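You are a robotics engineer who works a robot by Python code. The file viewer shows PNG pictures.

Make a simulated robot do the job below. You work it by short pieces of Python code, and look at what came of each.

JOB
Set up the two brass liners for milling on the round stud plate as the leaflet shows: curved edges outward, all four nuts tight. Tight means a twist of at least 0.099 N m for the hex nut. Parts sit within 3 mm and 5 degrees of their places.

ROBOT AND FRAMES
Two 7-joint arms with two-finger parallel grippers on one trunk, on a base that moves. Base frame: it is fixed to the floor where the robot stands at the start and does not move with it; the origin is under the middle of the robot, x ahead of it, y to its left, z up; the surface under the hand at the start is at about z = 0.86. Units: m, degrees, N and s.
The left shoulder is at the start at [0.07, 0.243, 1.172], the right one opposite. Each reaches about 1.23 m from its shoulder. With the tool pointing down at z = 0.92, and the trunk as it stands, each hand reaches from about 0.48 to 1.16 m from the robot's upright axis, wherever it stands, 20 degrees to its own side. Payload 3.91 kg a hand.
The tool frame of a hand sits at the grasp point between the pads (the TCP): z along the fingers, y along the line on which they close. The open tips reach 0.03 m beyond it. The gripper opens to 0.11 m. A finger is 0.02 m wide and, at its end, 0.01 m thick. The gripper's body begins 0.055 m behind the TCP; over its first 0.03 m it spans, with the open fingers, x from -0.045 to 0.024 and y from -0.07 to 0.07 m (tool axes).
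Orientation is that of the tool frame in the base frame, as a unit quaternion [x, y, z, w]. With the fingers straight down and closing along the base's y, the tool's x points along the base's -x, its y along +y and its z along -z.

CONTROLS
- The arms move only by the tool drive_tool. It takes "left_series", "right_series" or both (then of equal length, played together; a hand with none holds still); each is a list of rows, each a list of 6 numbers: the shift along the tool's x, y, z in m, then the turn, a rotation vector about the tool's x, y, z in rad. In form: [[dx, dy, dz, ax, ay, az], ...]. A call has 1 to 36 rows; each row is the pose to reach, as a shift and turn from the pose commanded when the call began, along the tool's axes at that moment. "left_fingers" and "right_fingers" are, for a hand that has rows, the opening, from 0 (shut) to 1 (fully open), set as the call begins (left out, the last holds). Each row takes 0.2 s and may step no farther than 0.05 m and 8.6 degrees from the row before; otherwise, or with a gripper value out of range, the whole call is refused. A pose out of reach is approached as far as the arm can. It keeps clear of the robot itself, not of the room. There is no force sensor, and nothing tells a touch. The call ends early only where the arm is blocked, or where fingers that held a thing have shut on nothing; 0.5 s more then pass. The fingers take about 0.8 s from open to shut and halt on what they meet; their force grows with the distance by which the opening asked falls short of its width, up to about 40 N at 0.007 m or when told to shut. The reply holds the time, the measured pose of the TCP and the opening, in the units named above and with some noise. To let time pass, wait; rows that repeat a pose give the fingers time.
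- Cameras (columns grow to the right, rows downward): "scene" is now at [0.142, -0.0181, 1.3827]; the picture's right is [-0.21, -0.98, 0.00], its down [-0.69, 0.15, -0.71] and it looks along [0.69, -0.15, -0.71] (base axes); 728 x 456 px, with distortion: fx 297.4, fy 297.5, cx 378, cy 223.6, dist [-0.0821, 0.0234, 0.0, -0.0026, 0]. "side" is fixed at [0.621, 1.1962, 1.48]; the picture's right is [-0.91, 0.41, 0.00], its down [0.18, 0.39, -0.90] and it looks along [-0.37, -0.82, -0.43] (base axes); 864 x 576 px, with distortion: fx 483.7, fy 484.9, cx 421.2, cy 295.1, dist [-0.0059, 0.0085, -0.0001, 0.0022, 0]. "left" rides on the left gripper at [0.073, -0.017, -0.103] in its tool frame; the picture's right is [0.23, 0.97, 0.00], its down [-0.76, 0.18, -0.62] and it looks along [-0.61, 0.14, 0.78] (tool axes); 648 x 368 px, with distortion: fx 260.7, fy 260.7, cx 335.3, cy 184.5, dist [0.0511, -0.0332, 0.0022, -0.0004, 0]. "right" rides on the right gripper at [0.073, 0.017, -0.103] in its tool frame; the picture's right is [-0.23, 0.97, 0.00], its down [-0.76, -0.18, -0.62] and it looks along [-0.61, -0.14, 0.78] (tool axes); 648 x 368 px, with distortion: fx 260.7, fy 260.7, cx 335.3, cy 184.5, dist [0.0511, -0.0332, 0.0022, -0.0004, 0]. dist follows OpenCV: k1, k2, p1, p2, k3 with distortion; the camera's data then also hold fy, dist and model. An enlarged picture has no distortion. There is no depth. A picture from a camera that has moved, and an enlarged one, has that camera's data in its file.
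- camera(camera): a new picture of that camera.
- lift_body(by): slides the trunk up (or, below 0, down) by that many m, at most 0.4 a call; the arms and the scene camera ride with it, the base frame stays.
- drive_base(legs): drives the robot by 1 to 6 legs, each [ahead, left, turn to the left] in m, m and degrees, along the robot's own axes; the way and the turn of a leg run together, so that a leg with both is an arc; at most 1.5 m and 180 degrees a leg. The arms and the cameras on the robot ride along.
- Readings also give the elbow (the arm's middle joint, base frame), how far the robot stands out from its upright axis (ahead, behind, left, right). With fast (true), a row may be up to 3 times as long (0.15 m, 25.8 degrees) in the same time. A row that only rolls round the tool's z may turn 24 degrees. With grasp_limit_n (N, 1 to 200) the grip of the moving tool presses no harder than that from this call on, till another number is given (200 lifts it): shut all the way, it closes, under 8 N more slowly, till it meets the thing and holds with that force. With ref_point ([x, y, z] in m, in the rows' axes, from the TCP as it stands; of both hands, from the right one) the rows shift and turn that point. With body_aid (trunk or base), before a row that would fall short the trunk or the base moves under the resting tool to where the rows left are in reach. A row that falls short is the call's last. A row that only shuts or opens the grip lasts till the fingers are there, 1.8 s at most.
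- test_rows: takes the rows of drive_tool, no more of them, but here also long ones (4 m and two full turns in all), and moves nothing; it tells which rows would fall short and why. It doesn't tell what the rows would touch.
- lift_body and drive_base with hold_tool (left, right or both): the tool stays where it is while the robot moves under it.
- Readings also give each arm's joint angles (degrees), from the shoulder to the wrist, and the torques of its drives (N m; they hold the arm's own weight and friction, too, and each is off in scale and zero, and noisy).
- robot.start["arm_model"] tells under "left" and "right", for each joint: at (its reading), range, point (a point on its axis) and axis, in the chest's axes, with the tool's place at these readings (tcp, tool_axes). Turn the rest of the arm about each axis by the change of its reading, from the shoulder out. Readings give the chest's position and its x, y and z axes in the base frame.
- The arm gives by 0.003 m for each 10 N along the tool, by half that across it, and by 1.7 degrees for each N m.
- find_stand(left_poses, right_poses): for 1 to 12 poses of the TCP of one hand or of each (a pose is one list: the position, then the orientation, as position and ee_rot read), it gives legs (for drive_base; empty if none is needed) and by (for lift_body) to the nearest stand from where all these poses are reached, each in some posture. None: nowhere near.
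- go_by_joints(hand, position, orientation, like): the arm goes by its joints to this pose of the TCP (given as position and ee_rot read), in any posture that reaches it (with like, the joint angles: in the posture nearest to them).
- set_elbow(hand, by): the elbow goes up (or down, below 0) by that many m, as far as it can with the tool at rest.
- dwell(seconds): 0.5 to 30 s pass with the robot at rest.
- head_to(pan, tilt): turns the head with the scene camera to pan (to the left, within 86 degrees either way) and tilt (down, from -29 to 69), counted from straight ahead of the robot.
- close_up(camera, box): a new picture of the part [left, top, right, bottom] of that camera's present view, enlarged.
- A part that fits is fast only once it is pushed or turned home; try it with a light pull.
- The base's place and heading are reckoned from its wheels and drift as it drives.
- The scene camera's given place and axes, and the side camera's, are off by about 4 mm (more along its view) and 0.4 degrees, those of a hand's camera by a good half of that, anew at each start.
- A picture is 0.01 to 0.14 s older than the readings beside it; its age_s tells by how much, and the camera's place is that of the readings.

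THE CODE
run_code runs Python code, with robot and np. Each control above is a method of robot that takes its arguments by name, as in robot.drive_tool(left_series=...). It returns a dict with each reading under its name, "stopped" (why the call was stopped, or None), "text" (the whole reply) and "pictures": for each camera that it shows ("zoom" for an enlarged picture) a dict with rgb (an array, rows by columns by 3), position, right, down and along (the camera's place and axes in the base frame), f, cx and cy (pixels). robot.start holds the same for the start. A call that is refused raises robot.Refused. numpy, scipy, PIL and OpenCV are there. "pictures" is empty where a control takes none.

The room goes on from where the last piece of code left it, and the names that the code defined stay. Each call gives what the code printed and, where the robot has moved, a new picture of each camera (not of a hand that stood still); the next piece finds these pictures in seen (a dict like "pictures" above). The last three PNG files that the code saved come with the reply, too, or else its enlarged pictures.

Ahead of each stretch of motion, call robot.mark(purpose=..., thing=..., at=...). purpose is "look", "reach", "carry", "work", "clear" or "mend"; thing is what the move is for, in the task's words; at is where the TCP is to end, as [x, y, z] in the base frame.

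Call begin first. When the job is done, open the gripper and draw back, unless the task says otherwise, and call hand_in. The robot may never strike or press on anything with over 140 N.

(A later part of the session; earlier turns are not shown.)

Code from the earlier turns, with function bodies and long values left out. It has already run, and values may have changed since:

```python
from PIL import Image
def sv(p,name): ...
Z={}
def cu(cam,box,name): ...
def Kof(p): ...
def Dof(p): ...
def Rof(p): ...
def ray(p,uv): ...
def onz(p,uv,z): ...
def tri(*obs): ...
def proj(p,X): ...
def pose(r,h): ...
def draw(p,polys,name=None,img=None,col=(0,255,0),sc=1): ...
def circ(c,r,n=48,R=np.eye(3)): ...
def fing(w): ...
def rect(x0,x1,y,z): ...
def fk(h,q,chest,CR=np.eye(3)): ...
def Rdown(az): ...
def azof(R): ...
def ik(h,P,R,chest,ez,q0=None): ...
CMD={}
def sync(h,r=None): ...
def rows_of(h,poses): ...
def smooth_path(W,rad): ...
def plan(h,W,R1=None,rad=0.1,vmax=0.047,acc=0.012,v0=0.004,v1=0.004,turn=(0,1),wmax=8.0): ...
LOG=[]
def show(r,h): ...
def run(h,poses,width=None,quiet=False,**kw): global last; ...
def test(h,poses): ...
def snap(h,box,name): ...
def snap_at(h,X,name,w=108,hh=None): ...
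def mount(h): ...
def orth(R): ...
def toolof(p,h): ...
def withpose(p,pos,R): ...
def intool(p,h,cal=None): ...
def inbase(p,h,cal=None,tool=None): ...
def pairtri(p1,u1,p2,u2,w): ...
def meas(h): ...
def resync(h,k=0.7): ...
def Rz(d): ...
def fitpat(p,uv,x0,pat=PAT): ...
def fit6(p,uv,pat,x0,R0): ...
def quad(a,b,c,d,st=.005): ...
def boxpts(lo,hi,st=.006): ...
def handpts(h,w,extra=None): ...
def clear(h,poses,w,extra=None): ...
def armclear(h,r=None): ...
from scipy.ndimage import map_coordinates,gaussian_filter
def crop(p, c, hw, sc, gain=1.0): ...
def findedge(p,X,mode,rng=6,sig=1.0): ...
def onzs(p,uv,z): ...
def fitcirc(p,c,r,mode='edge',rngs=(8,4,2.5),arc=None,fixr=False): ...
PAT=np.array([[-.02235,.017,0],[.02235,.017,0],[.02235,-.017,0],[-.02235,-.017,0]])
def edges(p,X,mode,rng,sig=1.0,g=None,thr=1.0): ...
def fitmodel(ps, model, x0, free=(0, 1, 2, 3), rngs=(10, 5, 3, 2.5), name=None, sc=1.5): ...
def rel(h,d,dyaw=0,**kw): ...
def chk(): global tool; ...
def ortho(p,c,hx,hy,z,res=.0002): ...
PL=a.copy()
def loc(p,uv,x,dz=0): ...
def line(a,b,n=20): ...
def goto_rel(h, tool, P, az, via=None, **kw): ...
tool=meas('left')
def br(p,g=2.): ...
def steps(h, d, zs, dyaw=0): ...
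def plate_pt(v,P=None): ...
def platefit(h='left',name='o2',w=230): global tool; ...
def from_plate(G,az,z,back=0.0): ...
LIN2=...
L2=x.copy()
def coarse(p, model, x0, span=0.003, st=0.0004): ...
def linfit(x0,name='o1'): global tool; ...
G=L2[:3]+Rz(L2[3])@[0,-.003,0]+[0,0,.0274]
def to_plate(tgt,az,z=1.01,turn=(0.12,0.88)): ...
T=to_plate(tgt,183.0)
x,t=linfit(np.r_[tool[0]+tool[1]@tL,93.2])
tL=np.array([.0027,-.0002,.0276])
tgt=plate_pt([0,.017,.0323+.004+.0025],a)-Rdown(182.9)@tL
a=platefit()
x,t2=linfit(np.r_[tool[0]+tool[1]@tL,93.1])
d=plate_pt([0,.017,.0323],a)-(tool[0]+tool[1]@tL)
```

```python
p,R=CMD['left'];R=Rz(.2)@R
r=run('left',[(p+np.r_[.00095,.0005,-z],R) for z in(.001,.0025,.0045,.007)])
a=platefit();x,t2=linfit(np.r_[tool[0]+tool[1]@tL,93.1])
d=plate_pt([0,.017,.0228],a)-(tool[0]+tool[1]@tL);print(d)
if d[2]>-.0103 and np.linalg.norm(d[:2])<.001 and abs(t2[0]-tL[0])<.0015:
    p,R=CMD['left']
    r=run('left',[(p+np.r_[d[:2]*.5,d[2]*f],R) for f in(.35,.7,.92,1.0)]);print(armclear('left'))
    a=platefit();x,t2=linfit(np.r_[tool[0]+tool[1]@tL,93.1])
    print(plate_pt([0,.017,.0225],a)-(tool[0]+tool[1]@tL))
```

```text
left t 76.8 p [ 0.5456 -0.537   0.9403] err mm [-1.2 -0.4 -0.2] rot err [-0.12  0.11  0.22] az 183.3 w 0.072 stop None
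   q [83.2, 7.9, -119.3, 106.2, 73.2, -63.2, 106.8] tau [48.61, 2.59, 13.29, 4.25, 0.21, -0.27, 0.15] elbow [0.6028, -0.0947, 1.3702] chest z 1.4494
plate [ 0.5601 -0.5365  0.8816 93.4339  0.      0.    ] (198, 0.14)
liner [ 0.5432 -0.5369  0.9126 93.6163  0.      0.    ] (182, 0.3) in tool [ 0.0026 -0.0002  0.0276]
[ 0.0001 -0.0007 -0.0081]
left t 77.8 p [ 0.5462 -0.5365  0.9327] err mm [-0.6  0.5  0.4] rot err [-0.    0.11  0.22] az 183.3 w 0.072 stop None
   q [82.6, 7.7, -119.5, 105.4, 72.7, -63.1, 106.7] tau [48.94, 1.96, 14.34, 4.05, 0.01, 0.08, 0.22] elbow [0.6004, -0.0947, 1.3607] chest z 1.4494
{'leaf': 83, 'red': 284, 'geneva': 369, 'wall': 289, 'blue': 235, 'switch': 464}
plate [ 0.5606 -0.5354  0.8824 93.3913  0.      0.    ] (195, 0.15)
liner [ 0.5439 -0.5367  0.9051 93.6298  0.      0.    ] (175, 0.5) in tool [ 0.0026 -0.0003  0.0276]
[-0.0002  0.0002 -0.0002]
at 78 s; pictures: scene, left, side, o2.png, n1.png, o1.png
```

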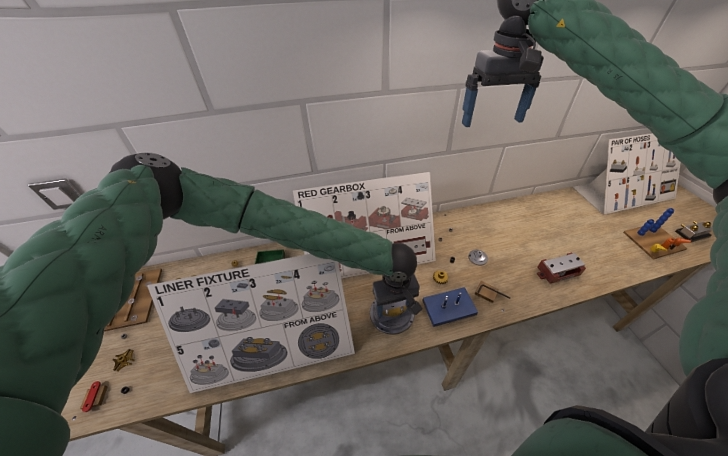

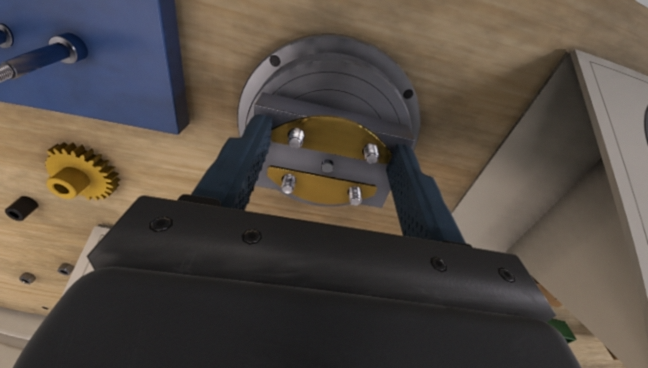

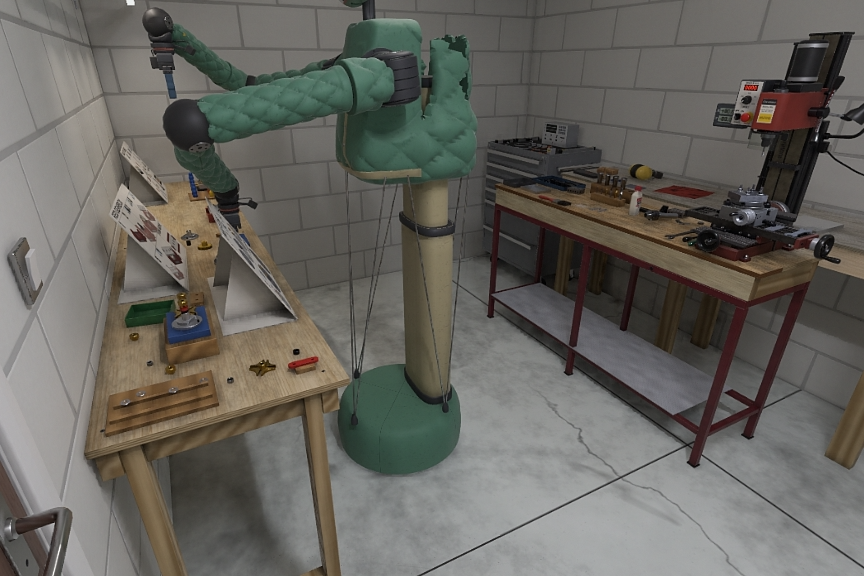

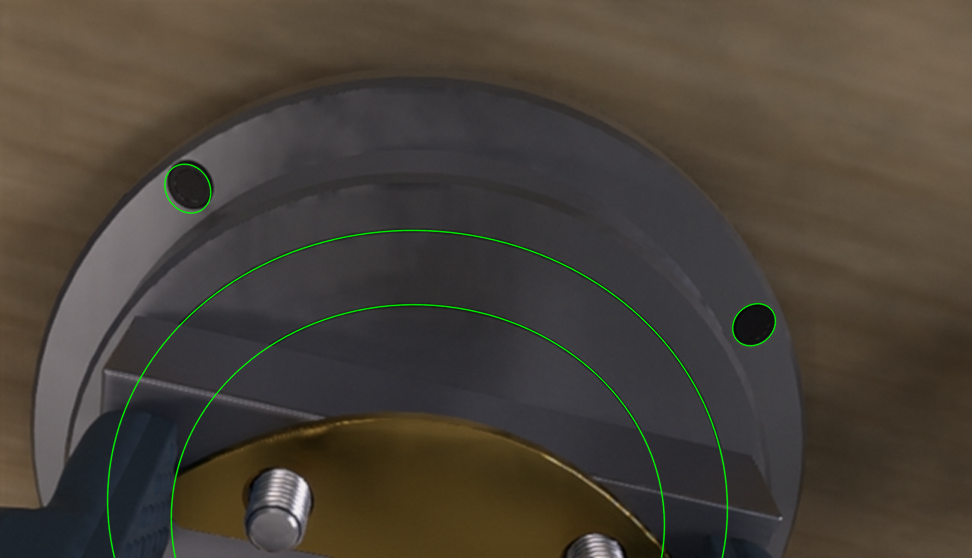

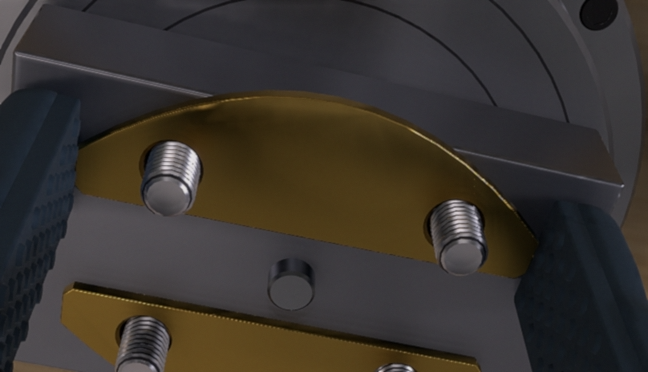

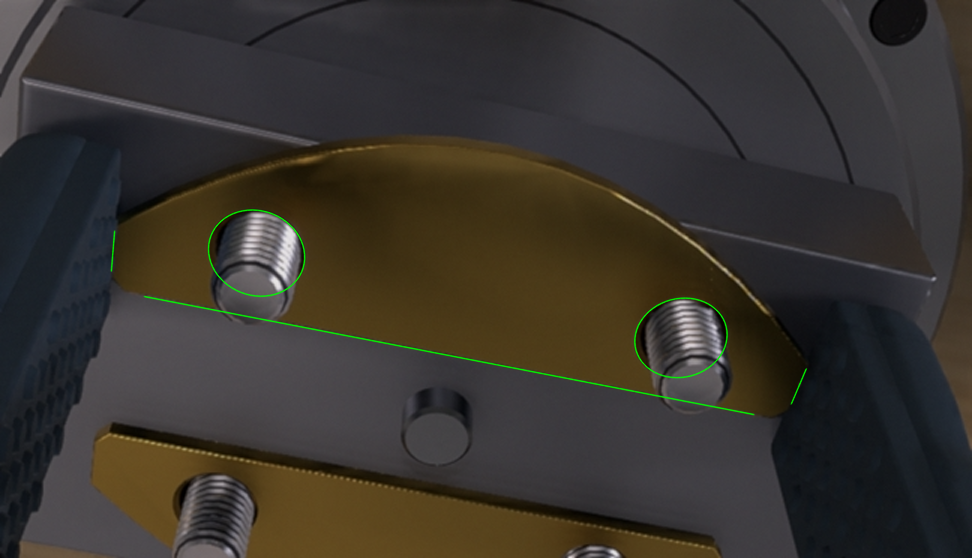

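```python
robot.mark(purpose='clear',thing='second brass liner',at=[0.546,-0.536,0.98])
r=run('left',[CMD['left']],width=.081)
PL[:4]=[.5599,-.5359,.8816,93.15]
def ib(n): return inbase(Z[n],Z[n]['hand'],tool=Z[n]['meas'])
W1=tri((ib('w1'),(321,183)),(ib('w1b'),(270,275)),(ib('w1c'),(351,169)));print(W1)
W2=tri((ib('w2'),(332,244)),(ib('w2b'),(314,285)));print(W2)
W4=tri((ib('w4b'),(382,131)),(ib('w4c'),(316,167)));print(W4)
print(onz(ib('w3c'),(320,164),W1[0][2]),onz(ib('w2b'),(314,285),W4[0][2]))
NA=tri((ib('nA'),(311,242)),(ib('nAb'),(256,271)),(ib('nAc'),(366,186)));print(NA)
for n,c in[('w1',W1[0]),('w1c',W1[0]),('w4b',W4[0]),('w4c',W4[0])]:
    print(n,fitcirc(ib(n),c,.0086,'edge',(6,3,2)),fitcirc(ib(n),c,.0046,'edge',(6,3,2)))
for n in('nA','nAb','nAc'):print(n,fitcirc(ib(n),NA[0],.0062,'edge',(8,4,2)))
Image.fromarray(np.hstack([crop(Z['w4b'],(385,130),135,3)['rgb'],crop(Z['nAb'],(240,250),135,3)['rgb']])).save('m1.png')
```

```text
left t 78.6 p [ 0.5459 -0.5367  0.9324] err mm [-0.9  0.3  0.1] rot err [ 0.   -0.11  0.22] az 183.3 w 0.0813 stop None
   q [82.5, 7.6, -119.5, 105.5, 72.4, -63.2, 106.9] tau [48.7, 0.66, 13.85, 4.66, -0.01, -0.02, 0.22] elbow [0.6004, -0.0947, 1.3607] chest z 1.4494
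(array([0.6862, 0.2203, 0.8715]), [0.62, 0.59, 0.05])
(array([0.7443, 0.2412, 0.8906]), [0.45, 0.45])
(array([0.8319, 0.2486, 0.8805]), [0.06, 0.06])
[0.808  0.216  0.8715] [0.7443 0.2441 0.8805]
(array([0.6325, 0.2332, 0.8687]), [0.5, 0.56, 0.23])
w1 (array([0.6863, 0.22  , 0.8715]), np.float64(0.008671551363016993), 121, 0.001) (array([0.6863, 0.22  , 0.8715]), np.float64(0.0046925887952800815), 121, 0.001)
w1c (array([0.6861, 0.2199, 0.8715]), np.float64(0.008620020993922164), 120, 0.004) (array([0.6861, 0.2198, 0.8715]), np.float64(0.004660785861284392), 121, 0.005)
w4b (array([0.8316, 0.2486, 0.8805]), np.float64(0.008914519666365169), 93, 0.024) (array([0.8319, 0.2488, 0.8805]), np.float64(0.004659500637914254), 113, 0.001)
w4c (array([0.8318, 0.2488, 0.8805]), np.float64(0.008930158335737848), 107, 0.036) (array([0.8318, 0.2488, 0.8805]), np.float64(0.004255406160045457), 110, 0.032)
nA (array([0.6324, 0.2328, 0.8687]), np.float64(0.006388676472696627), 117, 0.025)
nAb (array([0.6324, 0.2339, 0.8687]), np.float64(0.0063773049418848525), 120, 0.001)
nAc (array([0.6328, 0.2332, 0.8687]), np.float64(0.006336314177008227), 121, 0.001)
at 79 s; pictures: scene, left, side, m1.png
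```

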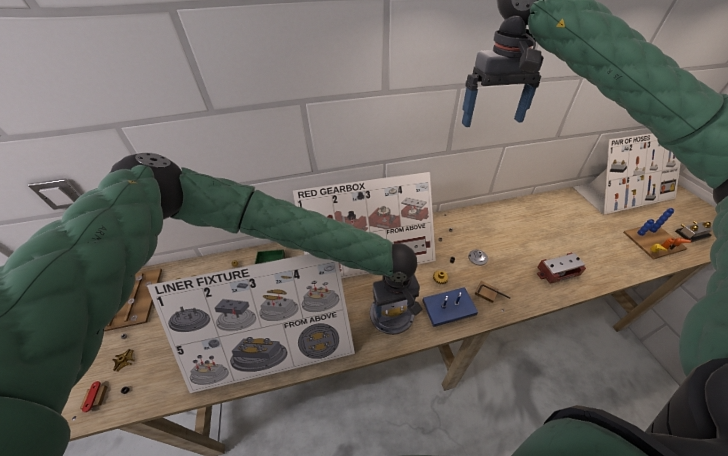

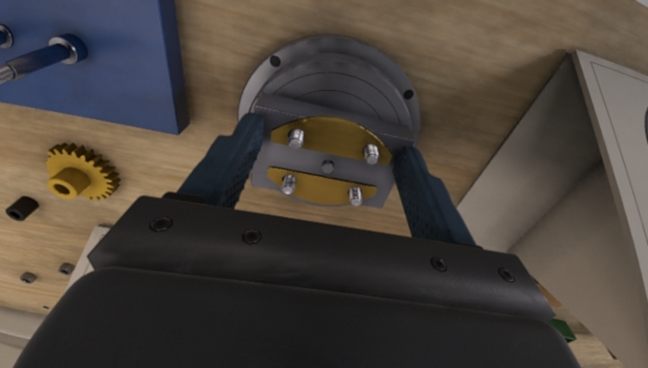

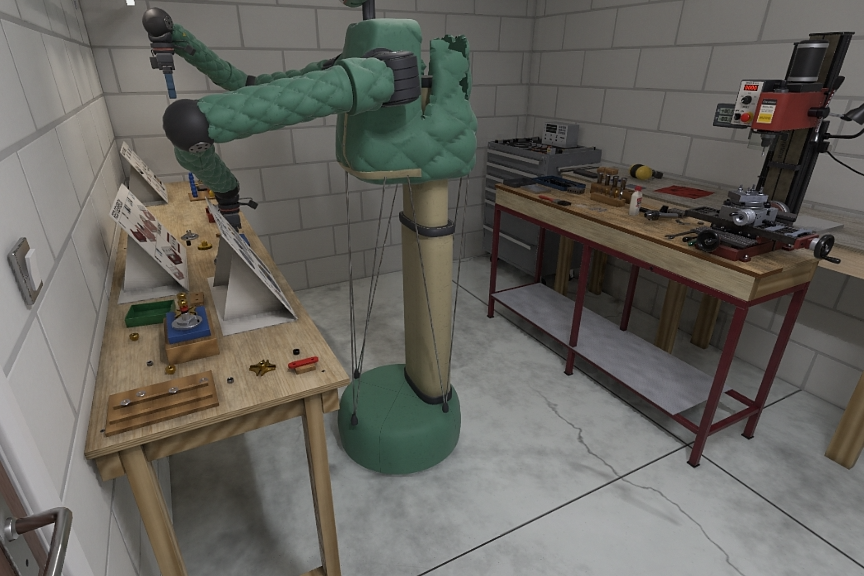

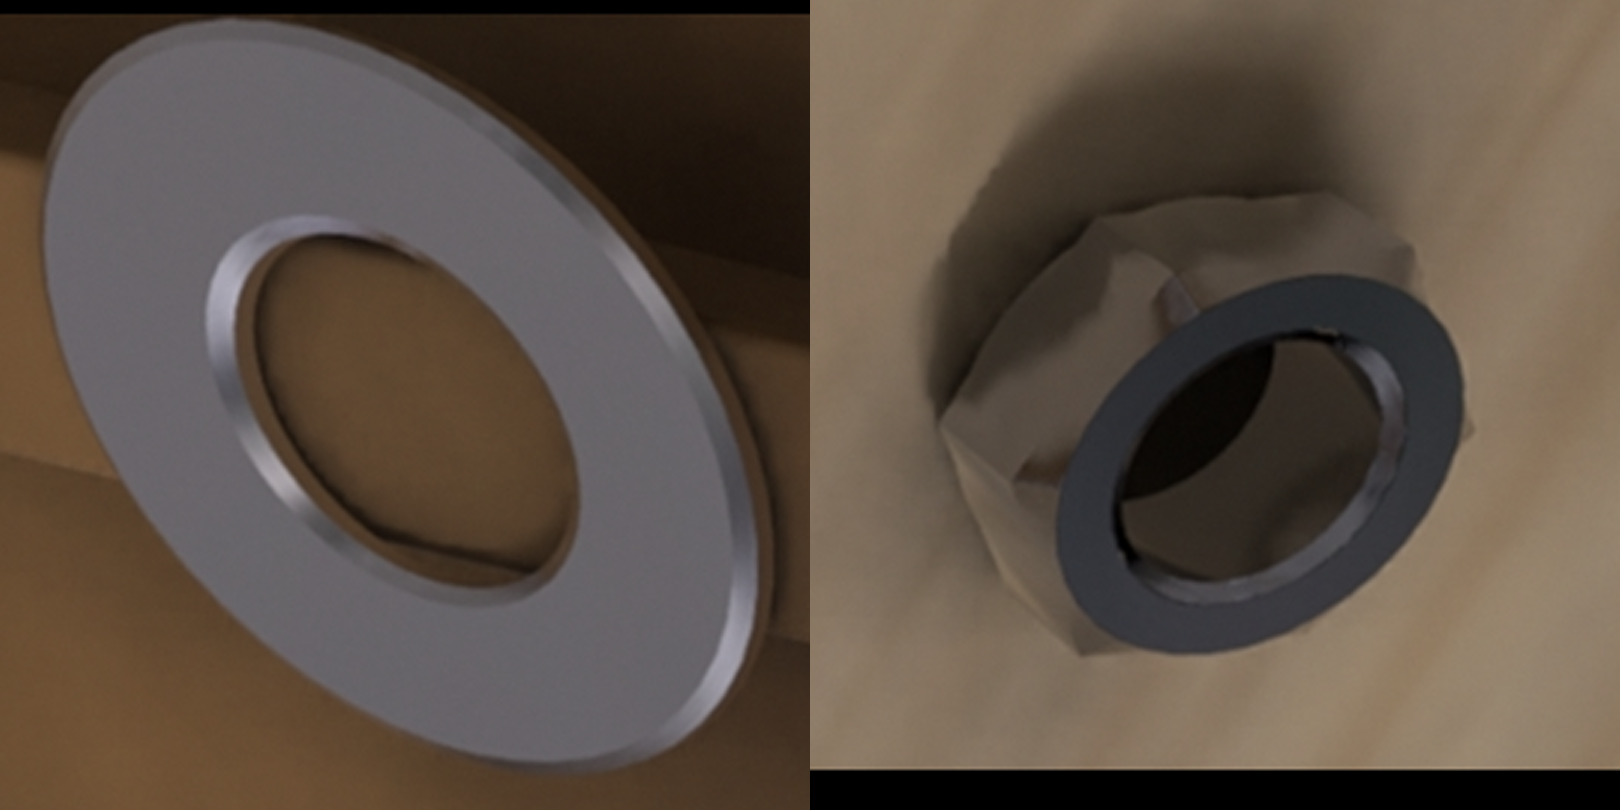

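```python
WASH=[(circ([0,0,0],.00863,100),'edge'),(circ([0,0,0],.00467,60),'edge')]
def ringfit(h,c,ro,ri,name='o1',span=.006,freez=False,nm='ring'):
    # the flat top of a washer or nut: search for the most even annulus, then fit its two rims
    global tool
    tool=meas(h);p=inbase(snap_at(h,c,nm,108),h,tool=tool);Z[nm]['meas']=tool
    M=[(circ([0,0,0],ro,100),'edge'),(circ([0,0,0],ri,60),'edge')]
    x=coarse(p,M,np.r_[c,0],span,.0003)
    x,q=fitmodel(p,M,x,free=(0,1),rngs=(4,3,2),name=name)
    x2,q2=fitmodel(p,M,x,free=(0,1,2),rngs=(2,2))
    t=tool[1].T@(x[:3]-tool[0]);print('ring',x[:3],q,'in tool',t,'| free z',tool[1].T@(x2[:3]-tool[0]),q2);return x[:3],t
WS={1:np.array([.6862,.2200,.8718]),2:np.array([.7443,.2441,.8799]),3:np.array([.808,.2161,.8718]),4:np.array([.8318,.2487,.8799])}
G=WS[2];robot.mark(purpose='reach',thing='first washer',at=(G+[0,0,.027]).tolist())
resync('left',.5)
T=from_plate(G,183,.975);print(len(T),test('left',T),clear('left',T,.081))
r=run('left',T)
c,t=ringfit('left',G,.00863,.00467)
```

```text
31 every row is in reach {'leaf': (70, [0.546, -0.537, 0.952]), 'geneva': (92, [0.744, 0.244, 0.975]), 'blue': (81, [0.546, -0.537, 0.936]), 'switch': (91, [0.741, 0.243, 1.038])}
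left t 85.7 p [0.7423 0.2441 0.9743] err mm [-2.   0.  -0.7] rot err [-0.11 -0.12  0.32] az 183.3 w 0.0813 stop None
   q [87.9, 66.1, -118.7, 85.2, 91.6, -58.9, 21.6] tau [39.47, 4.58, 14.13, -0.11, 0.01, -0.07, 0.21] elbow [0.3123, 0.3419, 1.426] chest z 1.4502
ring [0.7435 0.2439 0.8799] (158, 0.13) in tool [-0.0005 -0.0006  0.0946] | free z [-0.0004 -0.0007  0.0946] (158, 0.13)
at 86 s; pictures: scene, left, side, ring.png, o1.png
```

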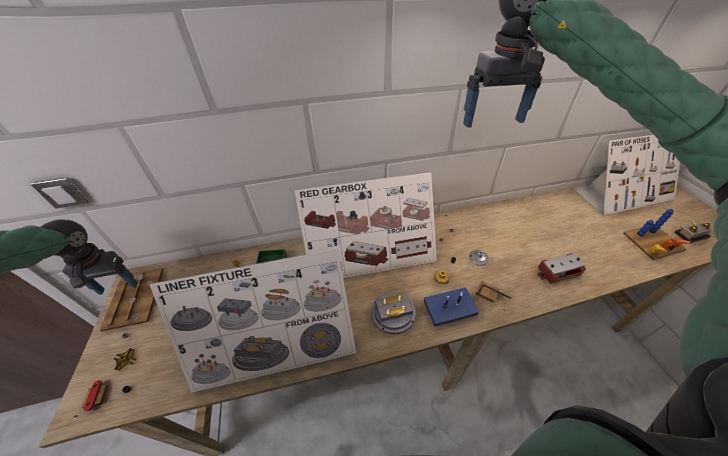

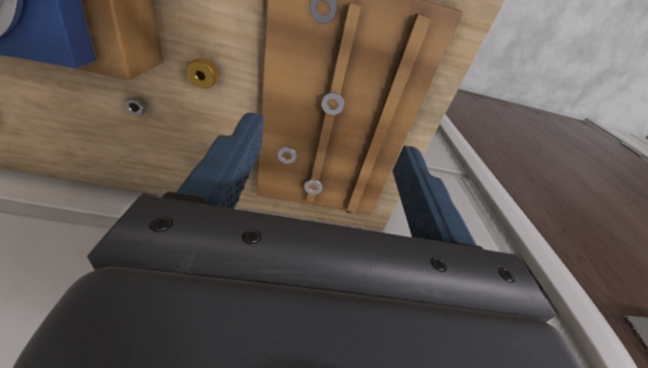

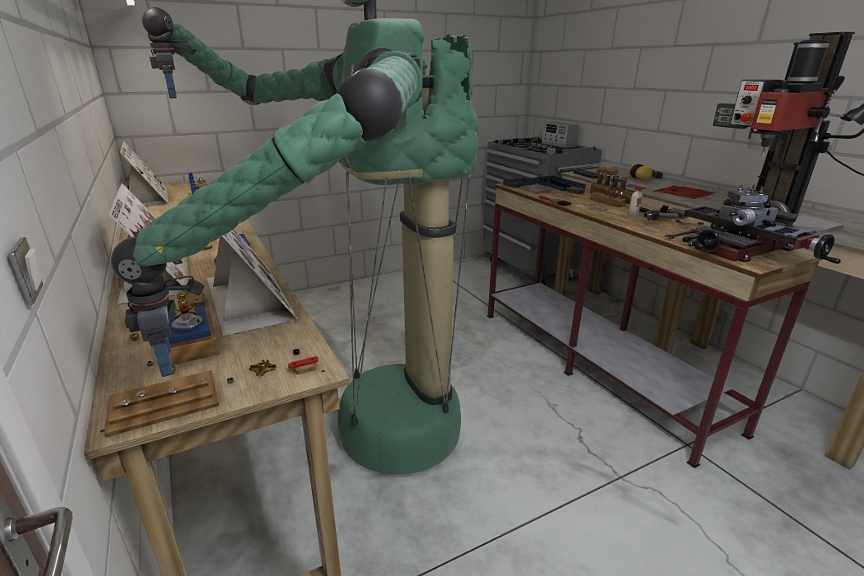

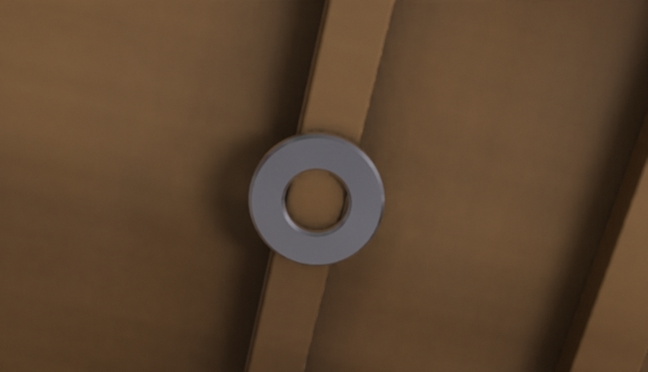

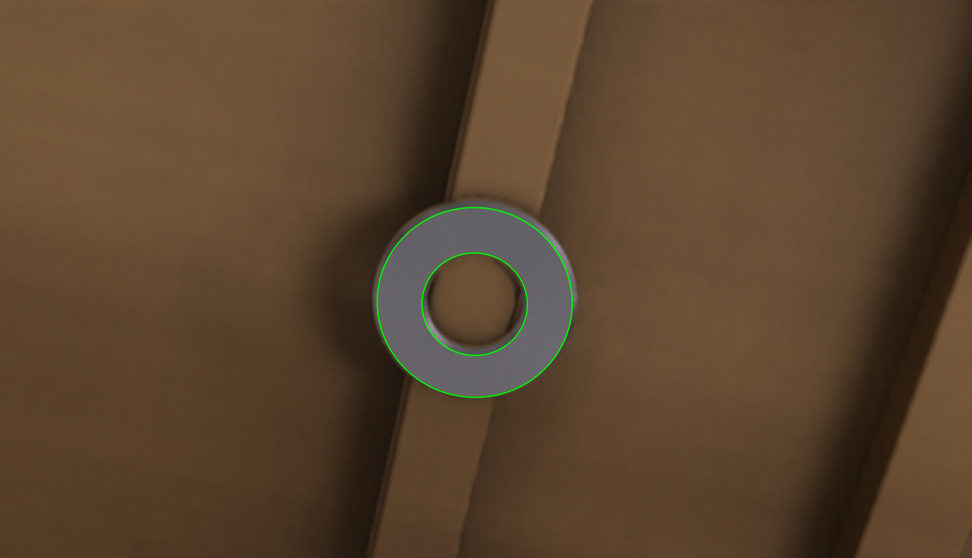

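```python
for n,X in dict(nB=[.798,.086,.868],w3d=WS[3]).items():
    snap_at('left',X,n,108);Z[n]['meas']=tool
resync('left',.7)
r=run('left',plan('left',[c+[0,0,.05],c+[0,0,.0268]],Rdown(183),acc=.005,v1=.003),width=.026)
c,t=ringfit('left',c,.00863,.00467,span=.003)
snap_at('left',[.798,.086,.868],'nB2',108);Z['nB2']['meas']=tool
if .0245<t[2]<.028 and abs(t[1])<.002 and abs(t[0])<.003:
    r=run('left',[CMD['left']],width=0)
    c,t=ringfit('left',c,.00863,.00467,span=.003)
Image.fromarray(np.hstack([Z['nB']['rgb'][:360],Z['nB2']['rgb'][:360]])).save('m2.png')
```

```text
left t 87.4 p [0.7418 0.243  0.9072] err mm [-1.7 -0.9  0.5] rot err [-0.12  0.23 -0.25] az 182.7 w 0.0261 stop None
   q [82.6, 62.7, -119.5, 80.5, 92.7, -53.3, 20.0] tau [41.25, 8.15, 13.1, -0.21, 0.0, 0.09, 0.22] elbow [0.3358, 0.3288, 1.3992] chest z 1.4502
ring [0.7438 0.2432 0.8799] (158, 0.29) in tool [-0.0018  0.0001  0.0271] | free z [-0.0015 -0.      0.0265] (158, 0.1)
left t 88.0 p [0.7419 0.2435 0.9074] err mm [-1.6 -0.4  0.7] rot err [-0.23  0.11 -0.25] az 182.7 w 0.0165 stop None
   q [82.5, 62.7, -119.5, 80.4, 92.9, -53.4, 19.8] tau [41.24, 8.29, 12.99, -0.77, -0.01, -0.01, 0.22] elbow [0.337, 0.329, 1.3995] chest z 1.4502
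ring [0.7437 0.244  0.8799] (151, 0.49) in tool [-0.0015 -0.0002  0.0269] | free z [-0.0016 -0.0002  0.027 ] (150, 0.47)
at 88 s; pictures: scene, left, side, ring.png, o1.png, m2.png
```

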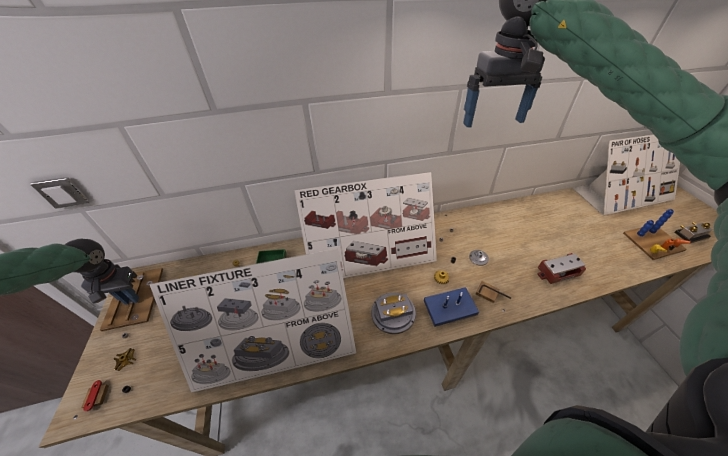

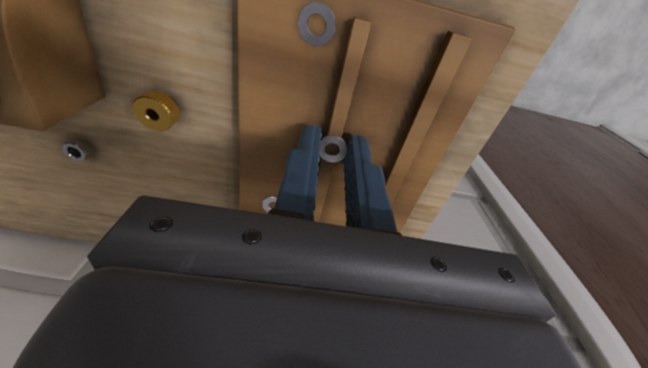

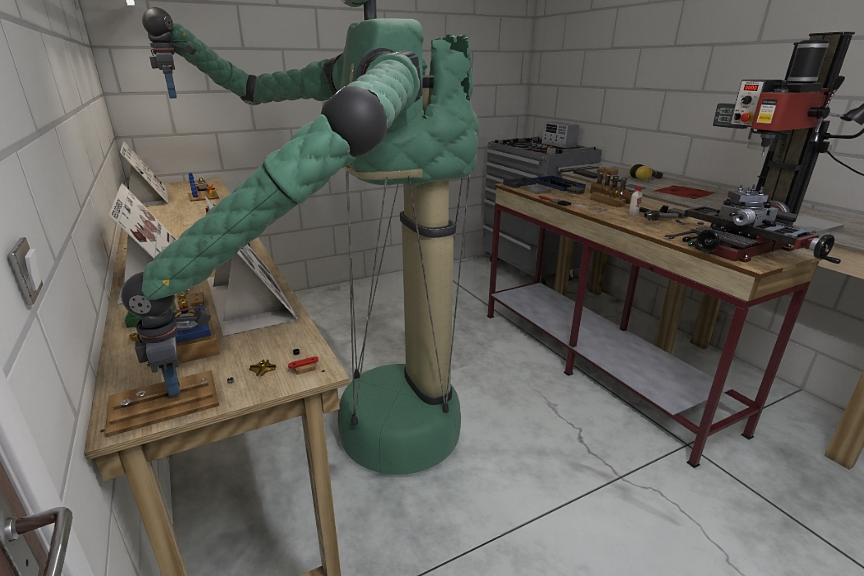

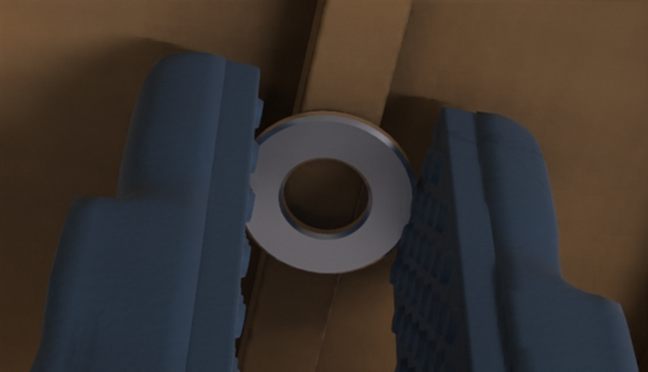

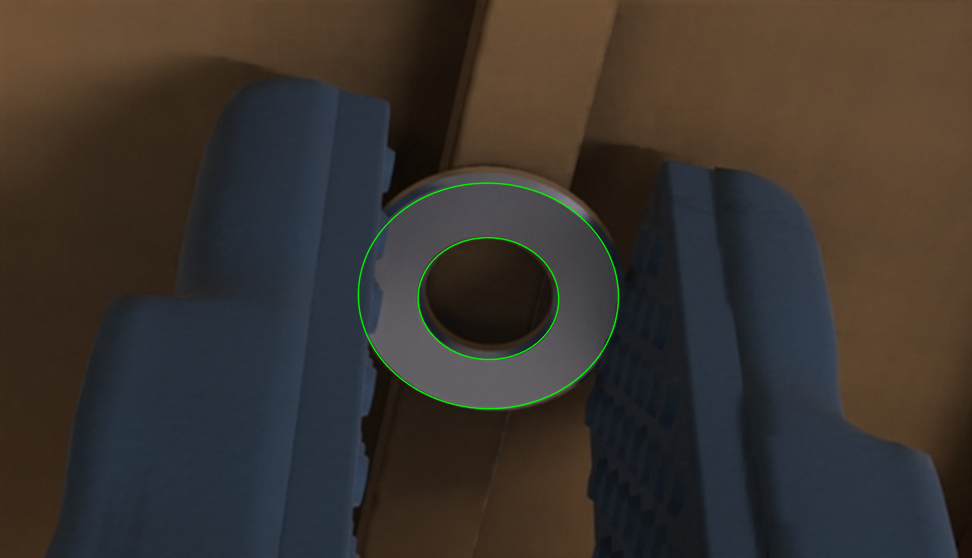

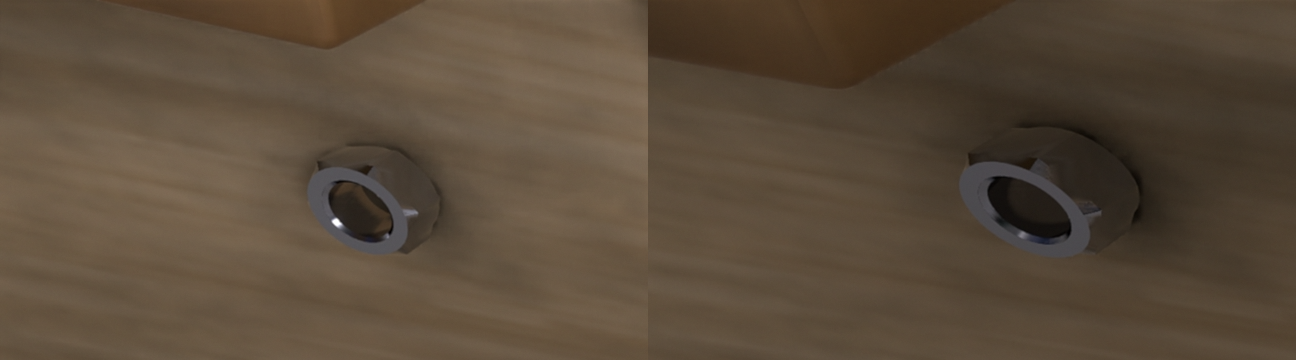

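```python
STUD={1:[.02235,.017],2:[-.02235,.017],3:[-.02235,-.017],4:[.02235,-.017]}
def held(h,t0,ro,ri,name='o1',span=.0015):
    p=intool(snap_at(h,tool[0]+tool[1]@t0,'ring',108),h)
    M=[(circ([0,0,0],ro,100),'edge'),(circ([0,0,0],ri,60),'edge')]
    x=coarse(p,M,np.r_[t0,0],span,.00025);x,q=fitmodel(p,M,x,free=(0,1),rngs=(3,2,2),name=name);print('held',x[:3],q);return x[:3]
def wash_over(k,tW,az=183):
    global a,d
    end=plate_pt(STUD[k]+[.0225+.03]);robot.mark(purpose='carry',thing='washer',at=end.tolist())
    tgt=plate_pt(STUD[k]+[.0323+.0075+.0017])-Rdown(az)@tW
    p0=CMD['left'][0];far=p0[0]>.76
    W=[p0+[-.003*far,0,.03],[min(p0[0]-.02,.71),p0[1]-.01,1.225],[tgt[0]-.005,min(-.545,tgt[1]-.005),1.225],tgt+[0,0,.05],tgt]
    if p0[0]>.82: W[0]=p0+[-.002,0,.014];W.insert(1,p0+[-.06,0,.09])
    T=plan('left',W,Rdown(az),rad=([.02,.08] if p0[0]>.82 else [.03])+[.2,.13,.04],turn=(.12,.85),acc=.012,v1=.002)
    cl=clear('left',T,.018);print(len(T),cl);assert min(v[0] for v in cl.values())>8
    r=run('left',T);print(armclear('left'))
    a=platefit();t=held('left',tW,.00863,.00467)
    d=plate_pt(STUD[k]+[.0323],a)-(tool[0]+tool[1]@t);print('offset',d)
    draw(inbase(Z['ring'],'left',tool=tool),[circ(plate_pt(c+[0,0,.0323],a),.003) for c in PAT]+[circ(tool[0]+tool[1]@t,rr) for rr in(.00863,.00467)],'o1',sc=1.5)
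    return t
tW=wash_over(3,np.array([-.0014,-.0002,.0266]))
```

```text
33 {'leaf': (72, [0.608, -0.353, 1.225]), 'geneva': (92, [0.743, 0.244, 0.909]), 'blue': (87, [0.577, -0.557, 0.95]), 'switch': (95, [0.743, 0.244, 0.926])}
left t 95.4 p [ 0.5727 -0.5569  0.9495] err mm [-4.   0.3 -0.2] rot err [ 0.11  0.12 -0.14] az 182.9 w 0.0165 stop None
   q [84.0, 6.1, -118.2, 102.3, 76.3, -63.4, 103.2] tau [49.78, 1.29, 14.94, 3.6, 0.08, 0.1, 0.21] elbow [0.6053, -0.1096, 1.377] chest z 1.4502
{'leaf': 96, 'red': 271, 'geneva': 390, 'wall': 285, 'blue': 240, 'switch': 478}
plate [ 0.5587 -0.5358  0.8816 92.9535  0.      0.    ] (219, 0.2)
held [-0.0014 -0.0002  0.0266] (143, 0.59)
offset [ 0.0033 -0.0002 -0.0086]
at 95 s; pictures: scene, left, side, o2.png, ring.png, o1.png
```

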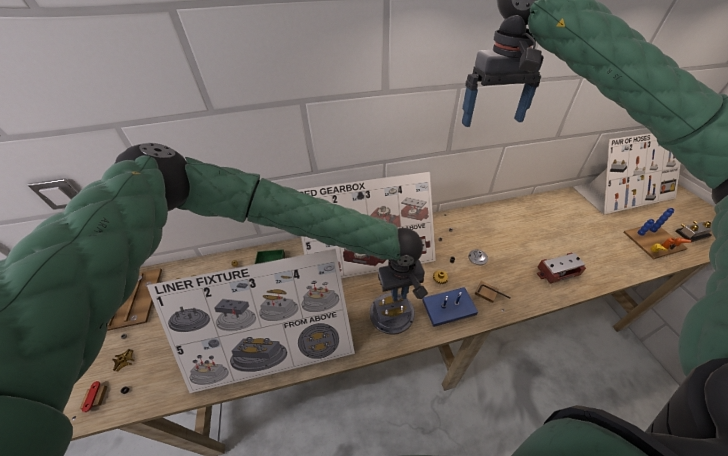

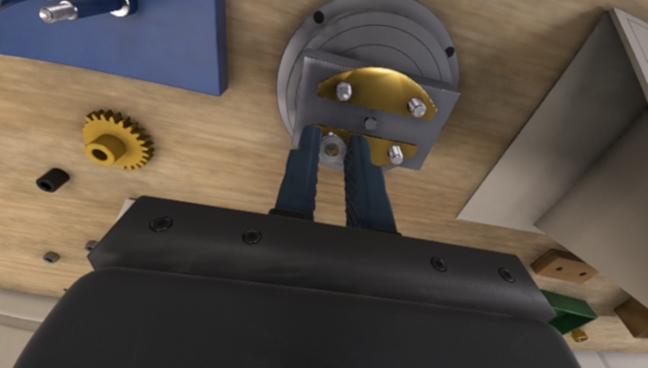

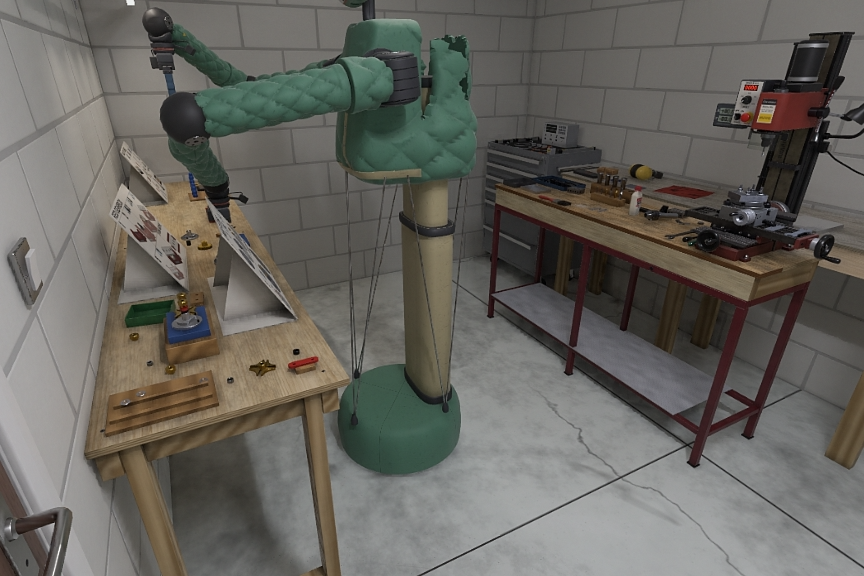

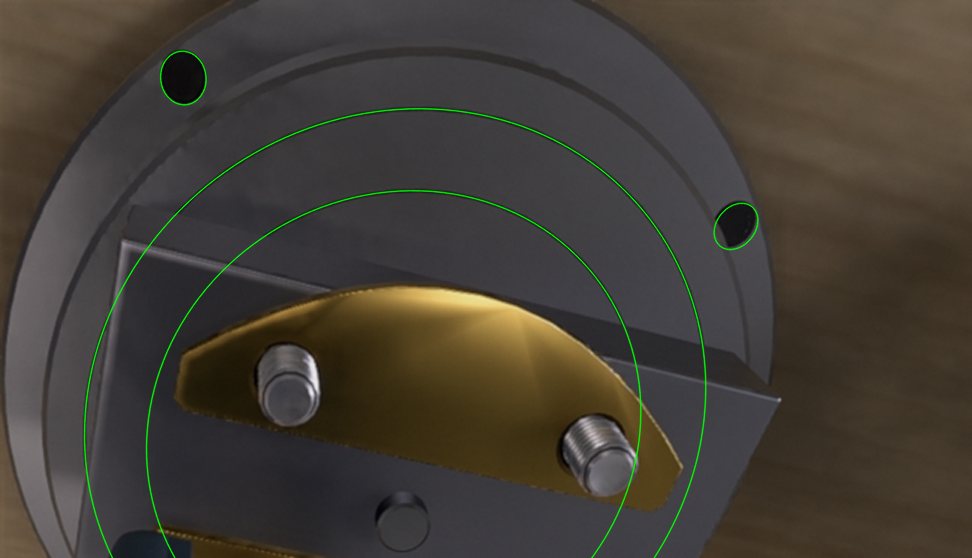

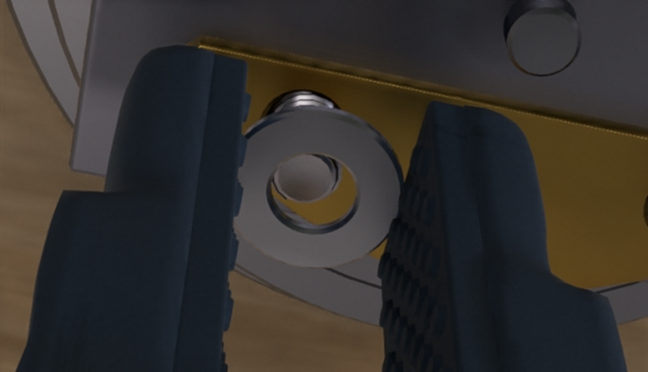

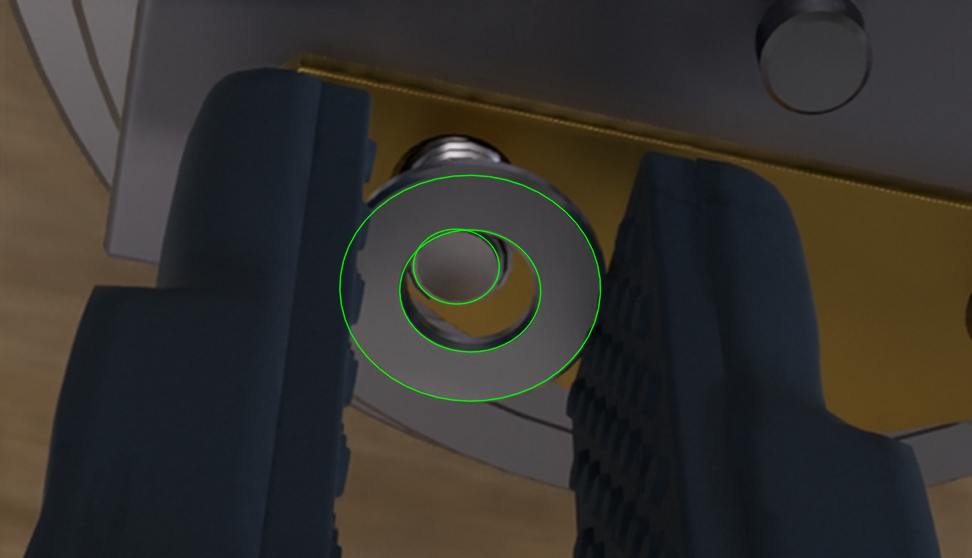

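```python
def wash_on(k,tW):
    global a,d
    def off():
        global a
        a=platefit();d=plate_pt(STUD[k]+[.0323],a)-(tool[0]+tool[1]@tW);print('offset',d);return d
    p,R=CMD['left'];dz=d[2]+.0038
    run('left',[(p+np.r_[d[:2]*.7,dz*.45],R),(p+np.r_[d[:2],dz],R)],quiet=True);d=off()
    if np.linalg.norm(d[:2])>.0012:
        p,R=CMD['left'];run('left',[(p+np.r_[d[:2],0],R)],quiet=True);d=off()
    assert np.linalg.norm(d[:2])<.0012
    p,R=CMD['left']
    run('left',[(p+np.r_[d[:2],z],R) for z in(-.0005,d[2]+.001,d[2]-.002)],quiet=True);d=off()
    t=held('left',tW,.00863,.00467)
    assert d[2]>.0008 and np.linalg.norm(d[:2])<.001
    p,R=CMD['left'];dz=plate_pt(STUD[k]+[.0225+.0304],a)[2]-tool[0][2]
    run('left',[(p+np.r_[d[:2]*.5,dz*f],R) for f in(.45,.85,1)]);d=off();print(armclear('left'))
    held('left',tW,.00863,.00467)
wash_on(3,tW)
```

```text
plate [ 0.559  -0.5362  0.8833 92.9485  0.      0.    ] (216, 0.2)
offset [-0.0005 -0.0013 -0.0039]
plate [ 0.5604 -0.5355  0.8834 92.9924  0.      0.    ] (217, 0.2)
offset [-0.0005  0.0005 -0.0035]
plate [ 0.5595 -0.5358  0.8822 92.9392  0.      0.    ] (216, 0.17)
offset [0.0005 0.0006 0.0002]
held [-0.0014 -0.0002  0.0266] (142, 0.66)
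Traceback (most recent call last):
  File "code54", line 19, in <module>
    wash_on(3,tW)
    ~~~~~~~^^^^^^
  File "code54", line 15, in wash_on
    assert d[2]>.0008 and np.linalg.norm(d[:2])<.001
           ^^^^^^^^^^^^^^^^^^^^^^^^^^^^^^^^^^^^^^^^^
AssertionError
at 98 s; pictures: scene, left, side, o2.png, ring.png, o1.png
```

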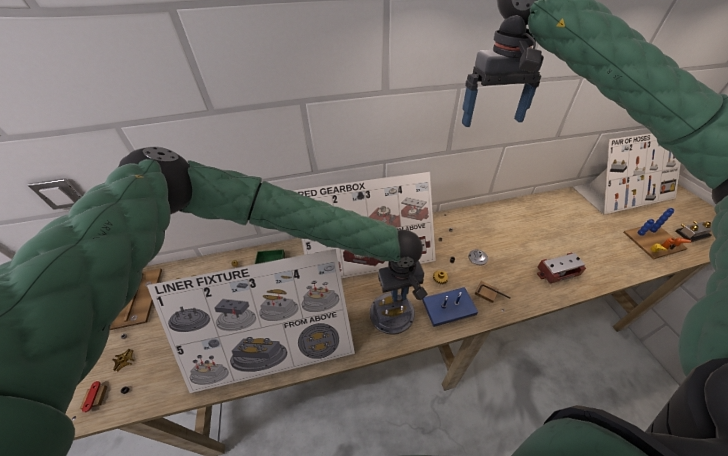

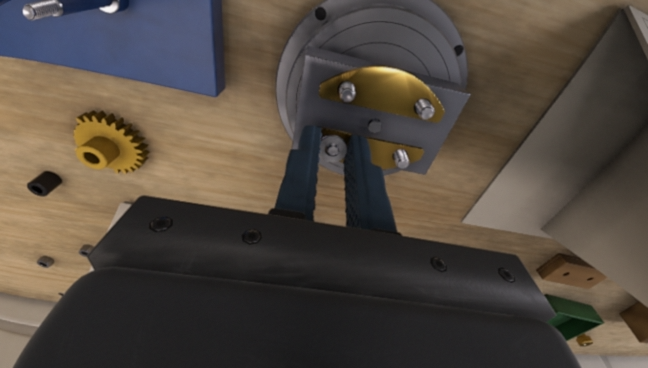

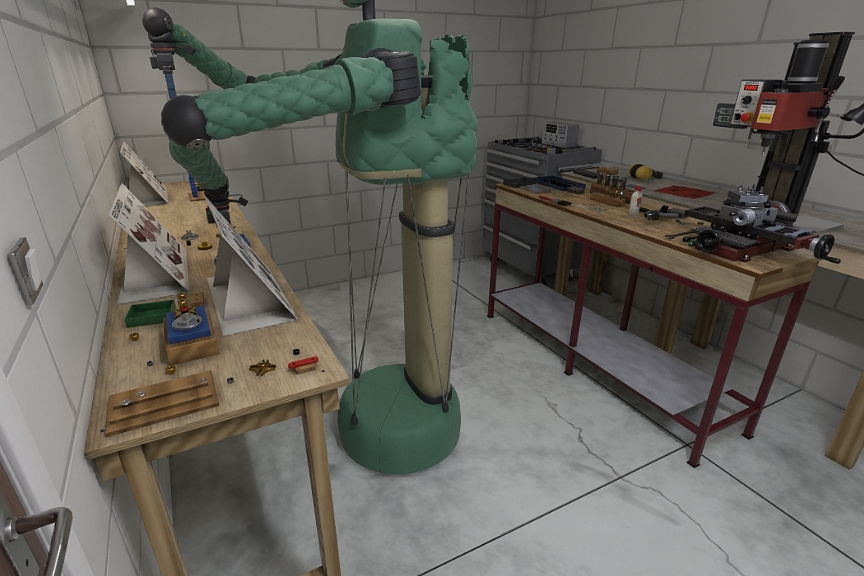

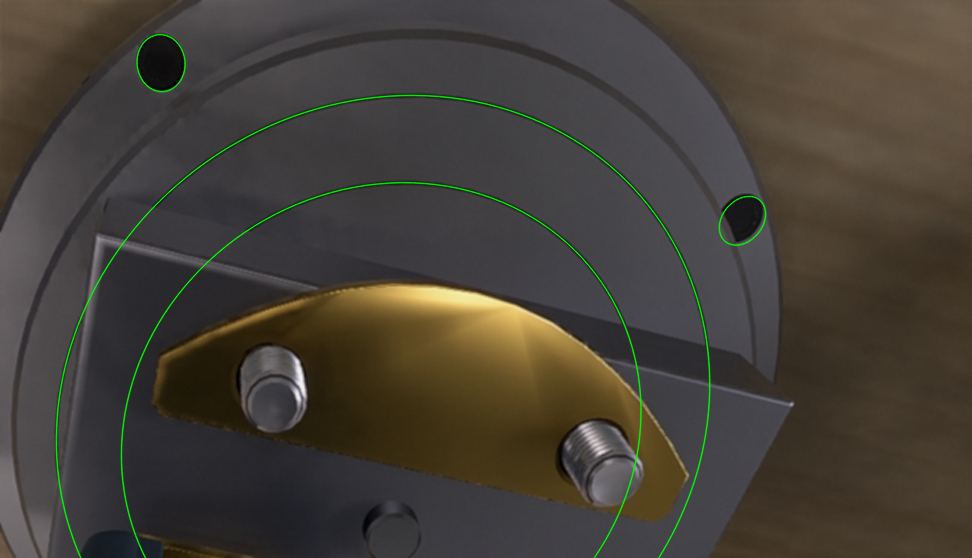

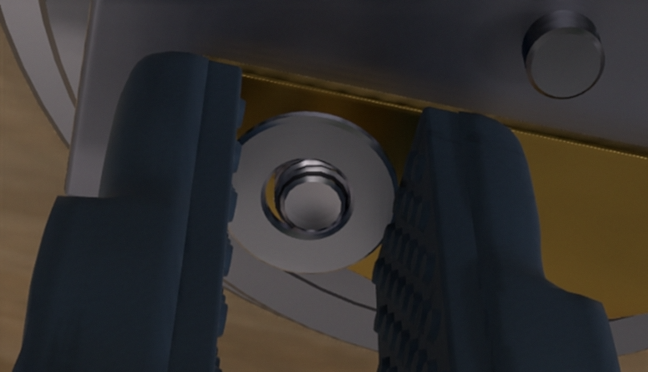

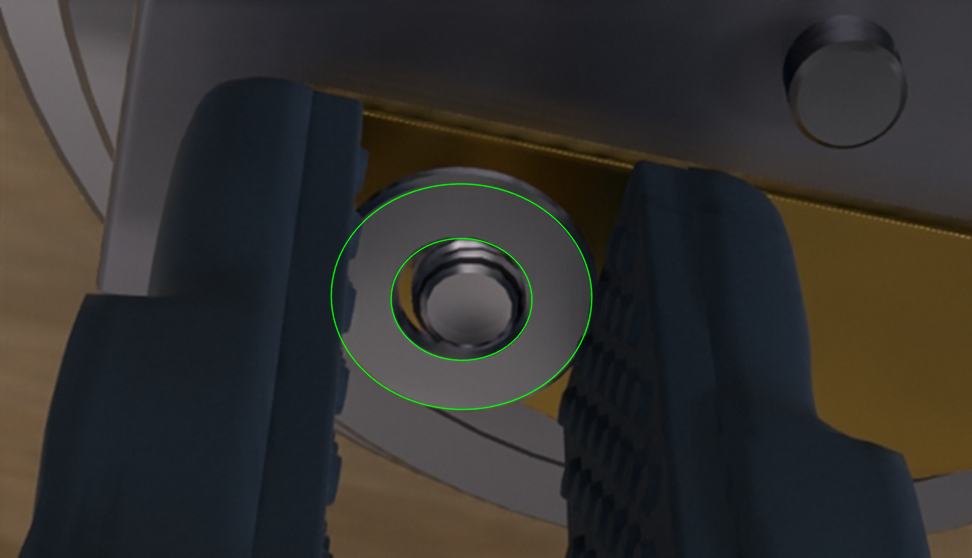

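```python
for l in LOG[-4:]: print(l['time'],l['left_position'],l['left_joint torques'],l['left_joint angles'],l['chest position'])
print(CMD['left'][0],meas('left')[0]);a=platefit();d=plate_pt(STUD[3]+[.0323],a)-(tool[0]+tool[1]@tW);print(d)
```

```text
95.4 [0.5727, -0.5569, 0.9495] [49.78, 1.29, 14.94, 3.6, 0.08, 0.1, 0.21] [84.0, 6.1, -118.2, 102.3, 76.3, -63.4, 103.2] [0.0151, -0.3904, 1.4502]
96.1 [0.5756, -0.5569, 0.9462] [50.6, 0.73, 14.5, 3.8, 0.03, 0.1, 0.23] [83.7, 6.2, -118.3, 101.6, 76.3, -63.2, 102.6] [0.0152, -0.3903, 1.4502]
96.6 [0.5764, -0.5576, 0.9458] [49.59, 0.79, 14.51, 3.58, 0.07, 0.07, 0.15] [83.6, 6.0, -118.2, 101.4, 76.3, -63.3, 102.6] [0.0151, -0.3904, 1.4503]
97.5 [0.5755, -0.5576, 0.941] [45.73, 0.97, 11.72, 4.2, 0.5, 0.2, 0.17] [83.3, 5.9, -118.4, 101.3, 75.8, -63.2, 102.8] [0.015, -0.3903, 1.4504]
[ 0.5789 -0.5581  0.9393] [ 0.5756 -0.5578  0.9409]
plate [ 0.5595 -0.5358  0.8822 92.9378  0.      0.    ] (215, 0.17)
[0.0005 0.0006 0.0002]
at 98 s; pictures: pl.png, o2.png
```

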